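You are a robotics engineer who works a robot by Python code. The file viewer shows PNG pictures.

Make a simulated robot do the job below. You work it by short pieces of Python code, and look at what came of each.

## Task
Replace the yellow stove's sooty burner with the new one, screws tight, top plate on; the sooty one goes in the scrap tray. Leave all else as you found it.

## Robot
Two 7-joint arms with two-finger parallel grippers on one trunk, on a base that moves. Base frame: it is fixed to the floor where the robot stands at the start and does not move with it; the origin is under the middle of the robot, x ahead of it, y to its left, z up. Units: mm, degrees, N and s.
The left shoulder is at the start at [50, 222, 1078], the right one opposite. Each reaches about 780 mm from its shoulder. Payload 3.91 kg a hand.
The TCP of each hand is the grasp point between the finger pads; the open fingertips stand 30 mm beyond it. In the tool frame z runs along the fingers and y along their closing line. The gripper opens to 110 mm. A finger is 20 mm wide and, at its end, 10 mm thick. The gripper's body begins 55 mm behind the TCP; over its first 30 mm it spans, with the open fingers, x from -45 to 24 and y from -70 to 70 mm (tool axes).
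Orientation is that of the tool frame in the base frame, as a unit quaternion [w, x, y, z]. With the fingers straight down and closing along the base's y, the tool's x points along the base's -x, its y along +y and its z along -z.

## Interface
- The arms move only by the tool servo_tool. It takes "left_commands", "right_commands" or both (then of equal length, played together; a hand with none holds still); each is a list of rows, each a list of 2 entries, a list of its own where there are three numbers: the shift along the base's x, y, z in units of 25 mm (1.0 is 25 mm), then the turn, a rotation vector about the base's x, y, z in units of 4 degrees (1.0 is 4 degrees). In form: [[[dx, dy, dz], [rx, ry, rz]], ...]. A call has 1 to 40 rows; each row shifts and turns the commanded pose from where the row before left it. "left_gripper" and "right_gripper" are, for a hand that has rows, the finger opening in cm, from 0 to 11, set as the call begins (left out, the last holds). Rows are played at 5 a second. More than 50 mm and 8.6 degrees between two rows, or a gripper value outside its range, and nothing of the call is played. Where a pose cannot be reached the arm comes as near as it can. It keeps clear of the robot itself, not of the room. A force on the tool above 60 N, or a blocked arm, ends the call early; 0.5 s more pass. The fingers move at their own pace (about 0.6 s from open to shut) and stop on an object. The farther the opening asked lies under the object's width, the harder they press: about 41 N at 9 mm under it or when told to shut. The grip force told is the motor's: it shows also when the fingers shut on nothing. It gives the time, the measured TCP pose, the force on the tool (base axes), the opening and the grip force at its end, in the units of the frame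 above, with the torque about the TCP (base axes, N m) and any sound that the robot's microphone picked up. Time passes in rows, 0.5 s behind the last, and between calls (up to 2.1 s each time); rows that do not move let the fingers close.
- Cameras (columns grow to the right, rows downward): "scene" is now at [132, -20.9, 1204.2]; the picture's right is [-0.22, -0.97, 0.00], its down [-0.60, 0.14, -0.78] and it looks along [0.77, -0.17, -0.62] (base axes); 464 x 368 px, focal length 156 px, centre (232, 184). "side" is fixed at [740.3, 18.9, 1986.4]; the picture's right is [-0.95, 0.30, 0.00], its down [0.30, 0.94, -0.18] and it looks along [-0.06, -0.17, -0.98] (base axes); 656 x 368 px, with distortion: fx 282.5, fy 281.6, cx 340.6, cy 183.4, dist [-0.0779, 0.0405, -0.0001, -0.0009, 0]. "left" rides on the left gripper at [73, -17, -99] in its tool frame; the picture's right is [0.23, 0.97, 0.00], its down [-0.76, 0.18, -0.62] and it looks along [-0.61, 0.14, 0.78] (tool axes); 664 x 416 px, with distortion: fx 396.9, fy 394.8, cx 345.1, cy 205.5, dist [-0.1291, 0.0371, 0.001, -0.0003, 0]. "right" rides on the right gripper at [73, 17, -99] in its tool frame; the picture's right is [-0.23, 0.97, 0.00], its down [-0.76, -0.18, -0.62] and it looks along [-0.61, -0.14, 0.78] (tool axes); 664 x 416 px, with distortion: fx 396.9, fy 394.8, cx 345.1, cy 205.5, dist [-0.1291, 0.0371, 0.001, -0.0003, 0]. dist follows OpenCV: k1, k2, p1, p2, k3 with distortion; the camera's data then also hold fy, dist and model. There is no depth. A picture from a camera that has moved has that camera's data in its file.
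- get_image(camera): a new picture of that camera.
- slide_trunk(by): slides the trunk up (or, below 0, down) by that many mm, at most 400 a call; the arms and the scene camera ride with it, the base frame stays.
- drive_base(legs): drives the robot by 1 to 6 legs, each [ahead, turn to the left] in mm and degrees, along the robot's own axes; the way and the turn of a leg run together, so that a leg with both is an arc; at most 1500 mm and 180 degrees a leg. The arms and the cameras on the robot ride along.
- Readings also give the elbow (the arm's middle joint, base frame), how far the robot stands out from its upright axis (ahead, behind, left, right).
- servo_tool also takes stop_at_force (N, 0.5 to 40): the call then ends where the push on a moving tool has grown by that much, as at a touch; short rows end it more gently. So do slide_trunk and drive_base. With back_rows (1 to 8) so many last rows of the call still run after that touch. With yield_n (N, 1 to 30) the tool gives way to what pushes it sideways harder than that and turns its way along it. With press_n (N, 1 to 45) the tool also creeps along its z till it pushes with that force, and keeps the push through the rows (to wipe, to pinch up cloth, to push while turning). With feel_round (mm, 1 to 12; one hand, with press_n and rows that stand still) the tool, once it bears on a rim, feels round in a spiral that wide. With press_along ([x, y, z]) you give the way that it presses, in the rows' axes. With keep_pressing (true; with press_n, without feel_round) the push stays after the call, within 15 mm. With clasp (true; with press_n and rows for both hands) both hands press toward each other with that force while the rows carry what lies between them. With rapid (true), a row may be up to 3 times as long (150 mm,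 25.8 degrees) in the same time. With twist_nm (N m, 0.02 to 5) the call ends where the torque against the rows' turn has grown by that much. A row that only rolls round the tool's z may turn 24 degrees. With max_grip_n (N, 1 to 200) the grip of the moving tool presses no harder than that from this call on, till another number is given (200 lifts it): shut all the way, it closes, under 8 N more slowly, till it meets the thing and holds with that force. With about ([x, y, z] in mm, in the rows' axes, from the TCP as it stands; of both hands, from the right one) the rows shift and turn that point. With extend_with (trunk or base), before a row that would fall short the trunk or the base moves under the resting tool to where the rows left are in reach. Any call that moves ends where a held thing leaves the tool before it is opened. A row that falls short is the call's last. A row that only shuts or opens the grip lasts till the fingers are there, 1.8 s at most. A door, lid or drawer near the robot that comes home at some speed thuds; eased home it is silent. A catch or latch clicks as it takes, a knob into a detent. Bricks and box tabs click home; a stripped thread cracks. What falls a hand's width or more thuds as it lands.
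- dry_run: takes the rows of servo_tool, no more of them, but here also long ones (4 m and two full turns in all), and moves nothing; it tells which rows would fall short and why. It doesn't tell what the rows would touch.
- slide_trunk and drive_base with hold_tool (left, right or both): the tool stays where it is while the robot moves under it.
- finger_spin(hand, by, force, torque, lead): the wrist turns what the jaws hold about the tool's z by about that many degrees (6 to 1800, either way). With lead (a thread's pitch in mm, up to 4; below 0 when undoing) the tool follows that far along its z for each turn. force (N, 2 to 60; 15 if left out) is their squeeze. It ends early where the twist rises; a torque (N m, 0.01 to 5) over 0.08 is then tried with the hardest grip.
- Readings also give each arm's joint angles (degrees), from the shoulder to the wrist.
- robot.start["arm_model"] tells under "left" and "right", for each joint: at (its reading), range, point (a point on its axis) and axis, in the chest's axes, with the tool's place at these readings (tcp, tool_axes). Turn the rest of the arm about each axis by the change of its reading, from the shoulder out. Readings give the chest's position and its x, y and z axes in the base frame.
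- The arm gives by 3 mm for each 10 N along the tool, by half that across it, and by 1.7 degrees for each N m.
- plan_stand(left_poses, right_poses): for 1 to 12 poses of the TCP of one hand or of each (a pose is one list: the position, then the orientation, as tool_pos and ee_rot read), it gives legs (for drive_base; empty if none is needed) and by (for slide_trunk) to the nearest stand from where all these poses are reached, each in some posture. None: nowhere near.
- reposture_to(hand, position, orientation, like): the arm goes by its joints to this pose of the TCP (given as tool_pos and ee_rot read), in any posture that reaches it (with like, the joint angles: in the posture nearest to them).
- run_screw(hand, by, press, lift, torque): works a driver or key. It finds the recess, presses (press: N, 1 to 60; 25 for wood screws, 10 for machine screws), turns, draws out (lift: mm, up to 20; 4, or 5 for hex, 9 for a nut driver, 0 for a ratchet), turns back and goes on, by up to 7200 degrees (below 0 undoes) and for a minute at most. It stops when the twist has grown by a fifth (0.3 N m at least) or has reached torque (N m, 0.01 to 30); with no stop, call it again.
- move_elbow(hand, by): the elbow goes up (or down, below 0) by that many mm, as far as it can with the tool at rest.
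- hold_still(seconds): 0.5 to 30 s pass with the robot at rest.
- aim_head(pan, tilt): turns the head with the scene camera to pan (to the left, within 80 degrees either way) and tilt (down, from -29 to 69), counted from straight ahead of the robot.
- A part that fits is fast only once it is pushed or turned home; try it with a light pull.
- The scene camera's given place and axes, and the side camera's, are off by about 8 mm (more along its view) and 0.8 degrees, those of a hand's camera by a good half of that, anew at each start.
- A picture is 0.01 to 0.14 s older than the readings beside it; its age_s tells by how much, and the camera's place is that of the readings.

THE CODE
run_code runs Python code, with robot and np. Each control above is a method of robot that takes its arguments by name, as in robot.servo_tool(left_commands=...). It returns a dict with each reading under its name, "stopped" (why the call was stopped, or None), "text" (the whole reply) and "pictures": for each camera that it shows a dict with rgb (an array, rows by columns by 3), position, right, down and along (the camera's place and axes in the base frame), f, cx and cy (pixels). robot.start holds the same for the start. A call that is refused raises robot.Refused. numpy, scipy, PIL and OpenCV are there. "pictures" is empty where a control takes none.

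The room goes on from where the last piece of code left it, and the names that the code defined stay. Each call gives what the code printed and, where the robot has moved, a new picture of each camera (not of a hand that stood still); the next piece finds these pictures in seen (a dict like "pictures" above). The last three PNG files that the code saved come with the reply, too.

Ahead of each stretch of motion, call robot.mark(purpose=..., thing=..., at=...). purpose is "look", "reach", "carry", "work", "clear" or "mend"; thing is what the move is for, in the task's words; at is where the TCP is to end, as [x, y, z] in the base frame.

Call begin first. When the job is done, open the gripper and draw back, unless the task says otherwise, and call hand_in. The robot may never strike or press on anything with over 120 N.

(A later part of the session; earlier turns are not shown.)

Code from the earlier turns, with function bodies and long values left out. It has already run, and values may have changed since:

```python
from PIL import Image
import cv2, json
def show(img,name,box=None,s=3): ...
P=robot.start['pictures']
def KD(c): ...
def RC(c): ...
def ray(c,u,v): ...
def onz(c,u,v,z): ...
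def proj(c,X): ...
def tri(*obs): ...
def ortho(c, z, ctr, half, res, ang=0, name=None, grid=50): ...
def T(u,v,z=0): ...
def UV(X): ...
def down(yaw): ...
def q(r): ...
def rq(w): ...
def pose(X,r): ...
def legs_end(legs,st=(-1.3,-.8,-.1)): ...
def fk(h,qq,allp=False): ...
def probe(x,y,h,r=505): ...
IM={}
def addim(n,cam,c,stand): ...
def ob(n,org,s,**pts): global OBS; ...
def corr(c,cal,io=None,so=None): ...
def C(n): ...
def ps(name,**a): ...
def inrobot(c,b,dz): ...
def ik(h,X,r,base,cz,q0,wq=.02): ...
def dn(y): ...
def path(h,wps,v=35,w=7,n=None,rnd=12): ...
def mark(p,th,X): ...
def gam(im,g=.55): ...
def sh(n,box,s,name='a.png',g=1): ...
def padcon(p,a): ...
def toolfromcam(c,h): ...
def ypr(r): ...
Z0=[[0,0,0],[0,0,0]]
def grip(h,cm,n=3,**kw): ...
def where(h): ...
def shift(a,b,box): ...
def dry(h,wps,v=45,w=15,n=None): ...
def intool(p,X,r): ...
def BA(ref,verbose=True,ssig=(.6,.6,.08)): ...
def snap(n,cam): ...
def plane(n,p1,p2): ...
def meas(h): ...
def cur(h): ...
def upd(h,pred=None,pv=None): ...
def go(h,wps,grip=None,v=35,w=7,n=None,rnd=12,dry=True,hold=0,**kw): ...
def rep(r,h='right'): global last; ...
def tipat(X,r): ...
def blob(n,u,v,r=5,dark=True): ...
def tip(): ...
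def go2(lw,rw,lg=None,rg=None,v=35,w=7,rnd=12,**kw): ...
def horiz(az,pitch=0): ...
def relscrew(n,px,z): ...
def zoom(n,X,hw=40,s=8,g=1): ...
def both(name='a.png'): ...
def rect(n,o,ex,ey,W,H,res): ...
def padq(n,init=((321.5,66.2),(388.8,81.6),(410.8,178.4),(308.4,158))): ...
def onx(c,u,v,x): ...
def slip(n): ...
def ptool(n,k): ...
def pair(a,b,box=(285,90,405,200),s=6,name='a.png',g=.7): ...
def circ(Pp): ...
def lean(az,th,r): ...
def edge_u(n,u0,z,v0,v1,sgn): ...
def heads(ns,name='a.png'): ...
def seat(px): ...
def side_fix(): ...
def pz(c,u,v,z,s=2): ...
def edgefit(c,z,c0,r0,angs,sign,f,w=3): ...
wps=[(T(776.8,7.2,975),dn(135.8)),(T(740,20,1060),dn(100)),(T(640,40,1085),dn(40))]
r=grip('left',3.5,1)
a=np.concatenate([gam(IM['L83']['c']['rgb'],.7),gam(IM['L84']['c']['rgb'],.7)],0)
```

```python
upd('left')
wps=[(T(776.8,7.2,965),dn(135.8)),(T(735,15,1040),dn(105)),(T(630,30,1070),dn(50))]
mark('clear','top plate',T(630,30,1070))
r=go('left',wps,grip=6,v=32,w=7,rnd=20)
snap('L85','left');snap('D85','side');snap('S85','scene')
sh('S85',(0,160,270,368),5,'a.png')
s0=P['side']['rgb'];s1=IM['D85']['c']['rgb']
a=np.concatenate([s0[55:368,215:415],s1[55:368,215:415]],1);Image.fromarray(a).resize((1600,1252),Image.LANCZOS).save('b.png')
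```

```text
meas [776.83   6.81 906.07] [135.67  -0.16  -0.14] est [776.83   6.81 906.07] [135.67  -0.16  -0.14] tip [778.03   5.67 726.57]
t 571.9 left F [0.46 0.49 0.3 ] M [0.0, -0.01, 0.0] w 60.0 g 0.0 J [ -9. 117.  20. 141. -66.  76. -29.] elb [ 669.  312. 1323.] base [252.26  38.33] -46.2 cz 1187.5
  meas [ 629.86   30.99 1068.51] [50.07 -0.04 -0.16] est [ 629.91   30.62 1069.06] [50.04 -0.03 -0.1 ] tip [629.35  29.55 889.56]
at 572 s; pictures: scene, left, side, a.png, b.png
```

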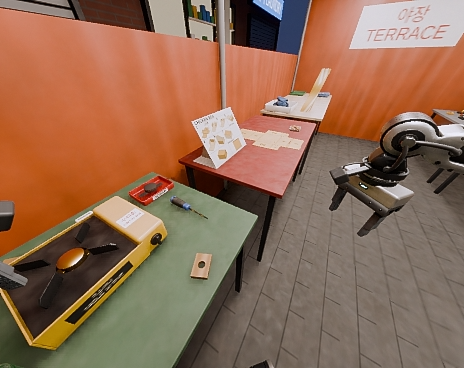

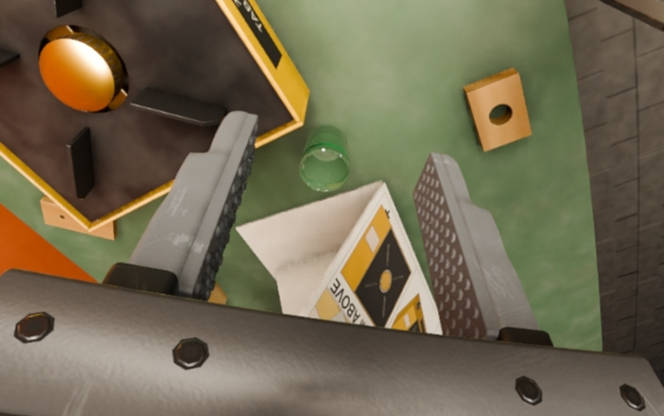

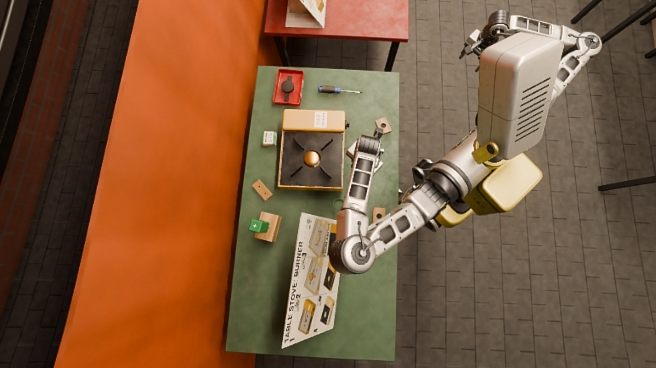

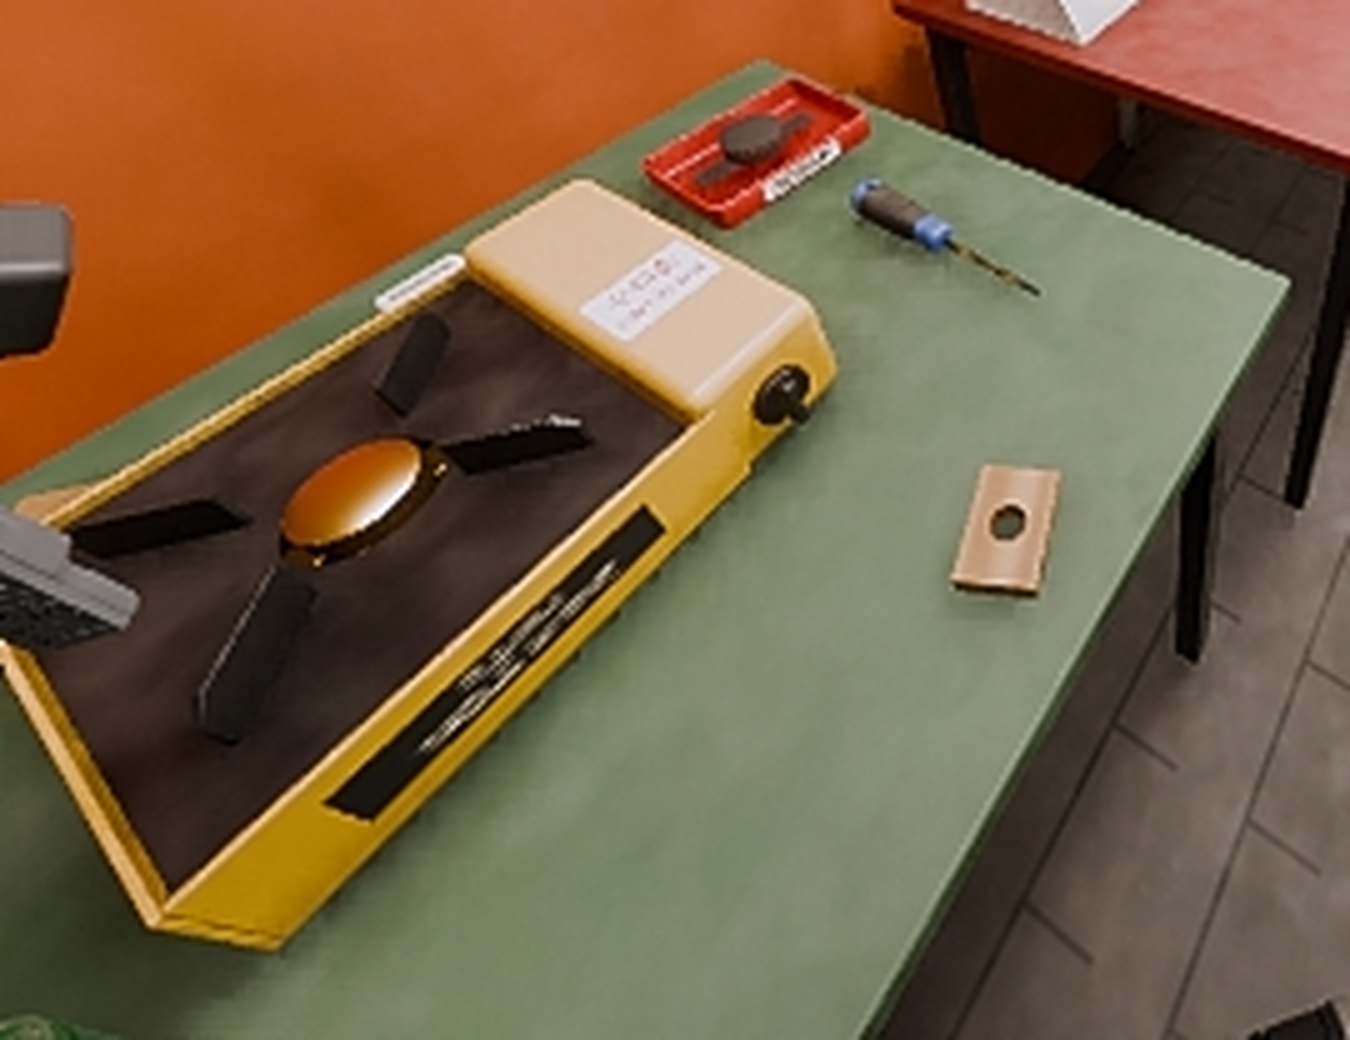

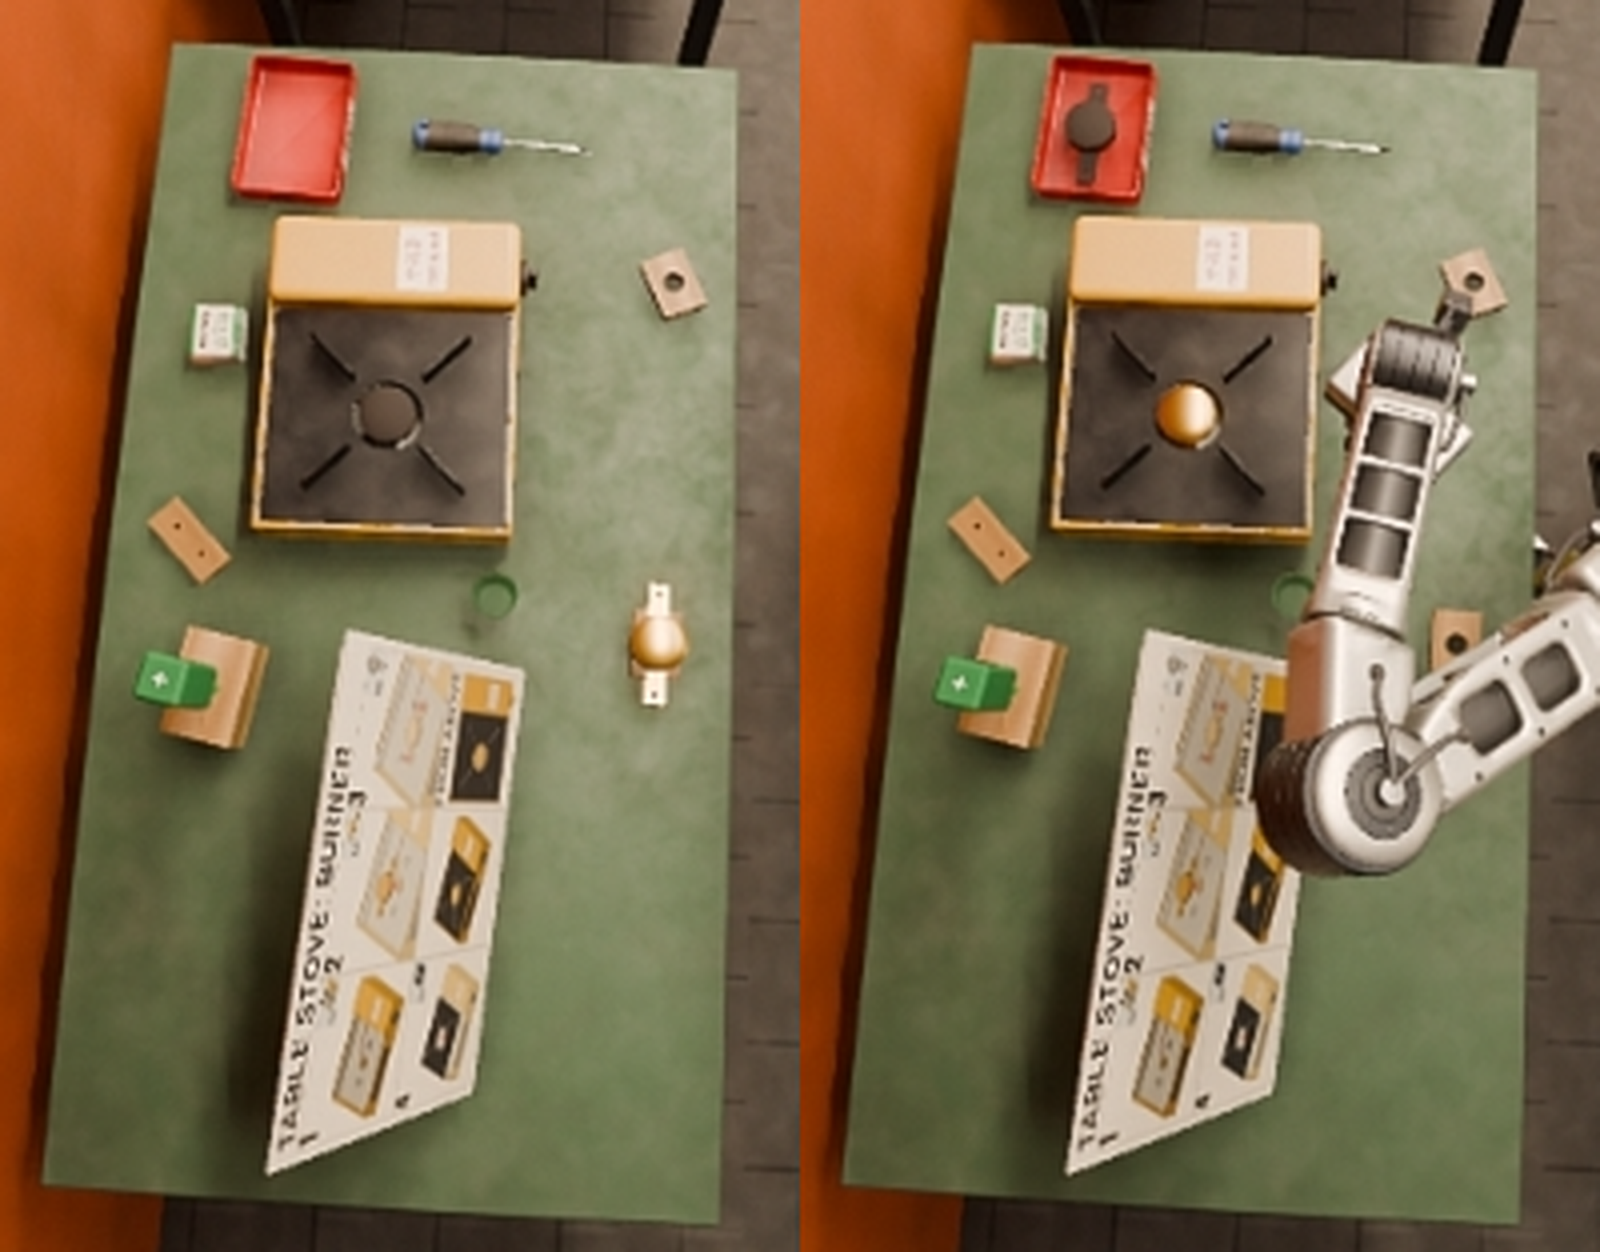

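```python
sh('L85',(0,0,330,250),4,'a.png',0.8)
print([ (k,IM[k]['cam'],UV(C(k)['position'])) for k in list(IM)[:10]])
def g(a):return cv2.cvtColor(a,cv2.COLOR_RGB2GRAY).astype(np.float32)
for nm,(x0,y0,x1,y1) in dict(fin1=(289,135,305,151),fin2=(319,136,337,152),fin3=(286,165,304,182),fin4=(317,166,335,183),label=(308,108,334,131),tray=(268,64,310,74),driver=(244,208,286,246)).items():
    W=np.eye(2,3,dtype=np.float32);cc,W=cv2.findTransformECC(g(s0[y0:y1,x0:x1]),g(s1[y0:y1,x0:x1]),W,cv2.MOTION_TRANSLATION,(3,100,1e-6),None,1);print(nm,round(cc,3),'shift mm ~',W[:,2]*3.9)
```

```text
[('S0', 'scene', array([ 139.04,   26.06, 1196.61])), ('L0', 'left', array([ 313.12,  103.65, 1189.87])), ('R0', 'right', array([ 317.28, -223.25, 1095.21])), ('D', 'side', array([ 690.37,  272.48, 1984.33])), ('S1', 'scene', array([ 395.47,   18.55, 1306.35])), ('L1', 'left', array([ 584.06,   50.4 , 1298.92])), ('R1', 'right', array([ 506.46, -267.18, 1204.24])), ('R2', 'right', array([ 729.24,   73.64, 1099.74])), ('L2', 'left', array([ 484.44,  314.67, 1289.28])), ('R3', 'right', array([ 741.75,   67.71, 1036.25]))]
fin1 0.949 shift mm ~ [ 0.88 -0.04]
fin2 0.969 shift mm ~ [0.71 0.21]
fin3 0.981 shift mm ~ [ 0.49 -0.56]
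fin4 0.933 shift mm ~ [2.68 3.18]
label 0.999 shift mm ~ [ 0.02 -0.12]
tray 0.999 shift mm ~ [-0.05 -0.12]
driver 0.957 shift mm ~ [-1.36  0.84]
at 572 s; pictures: a.png
```

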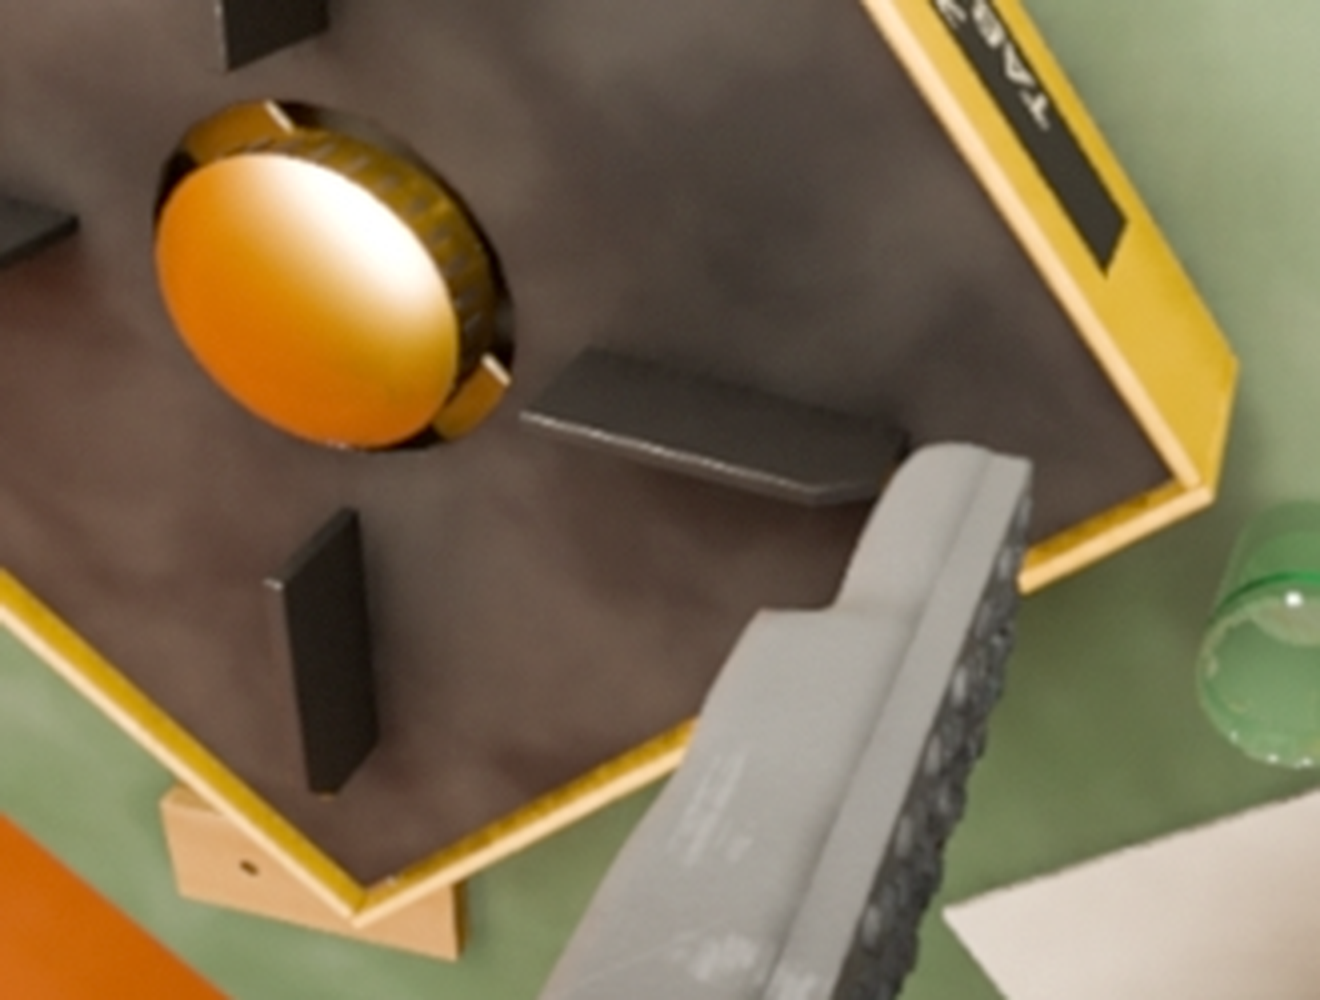

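Request:
hand_in()

```text
Handed in.
```

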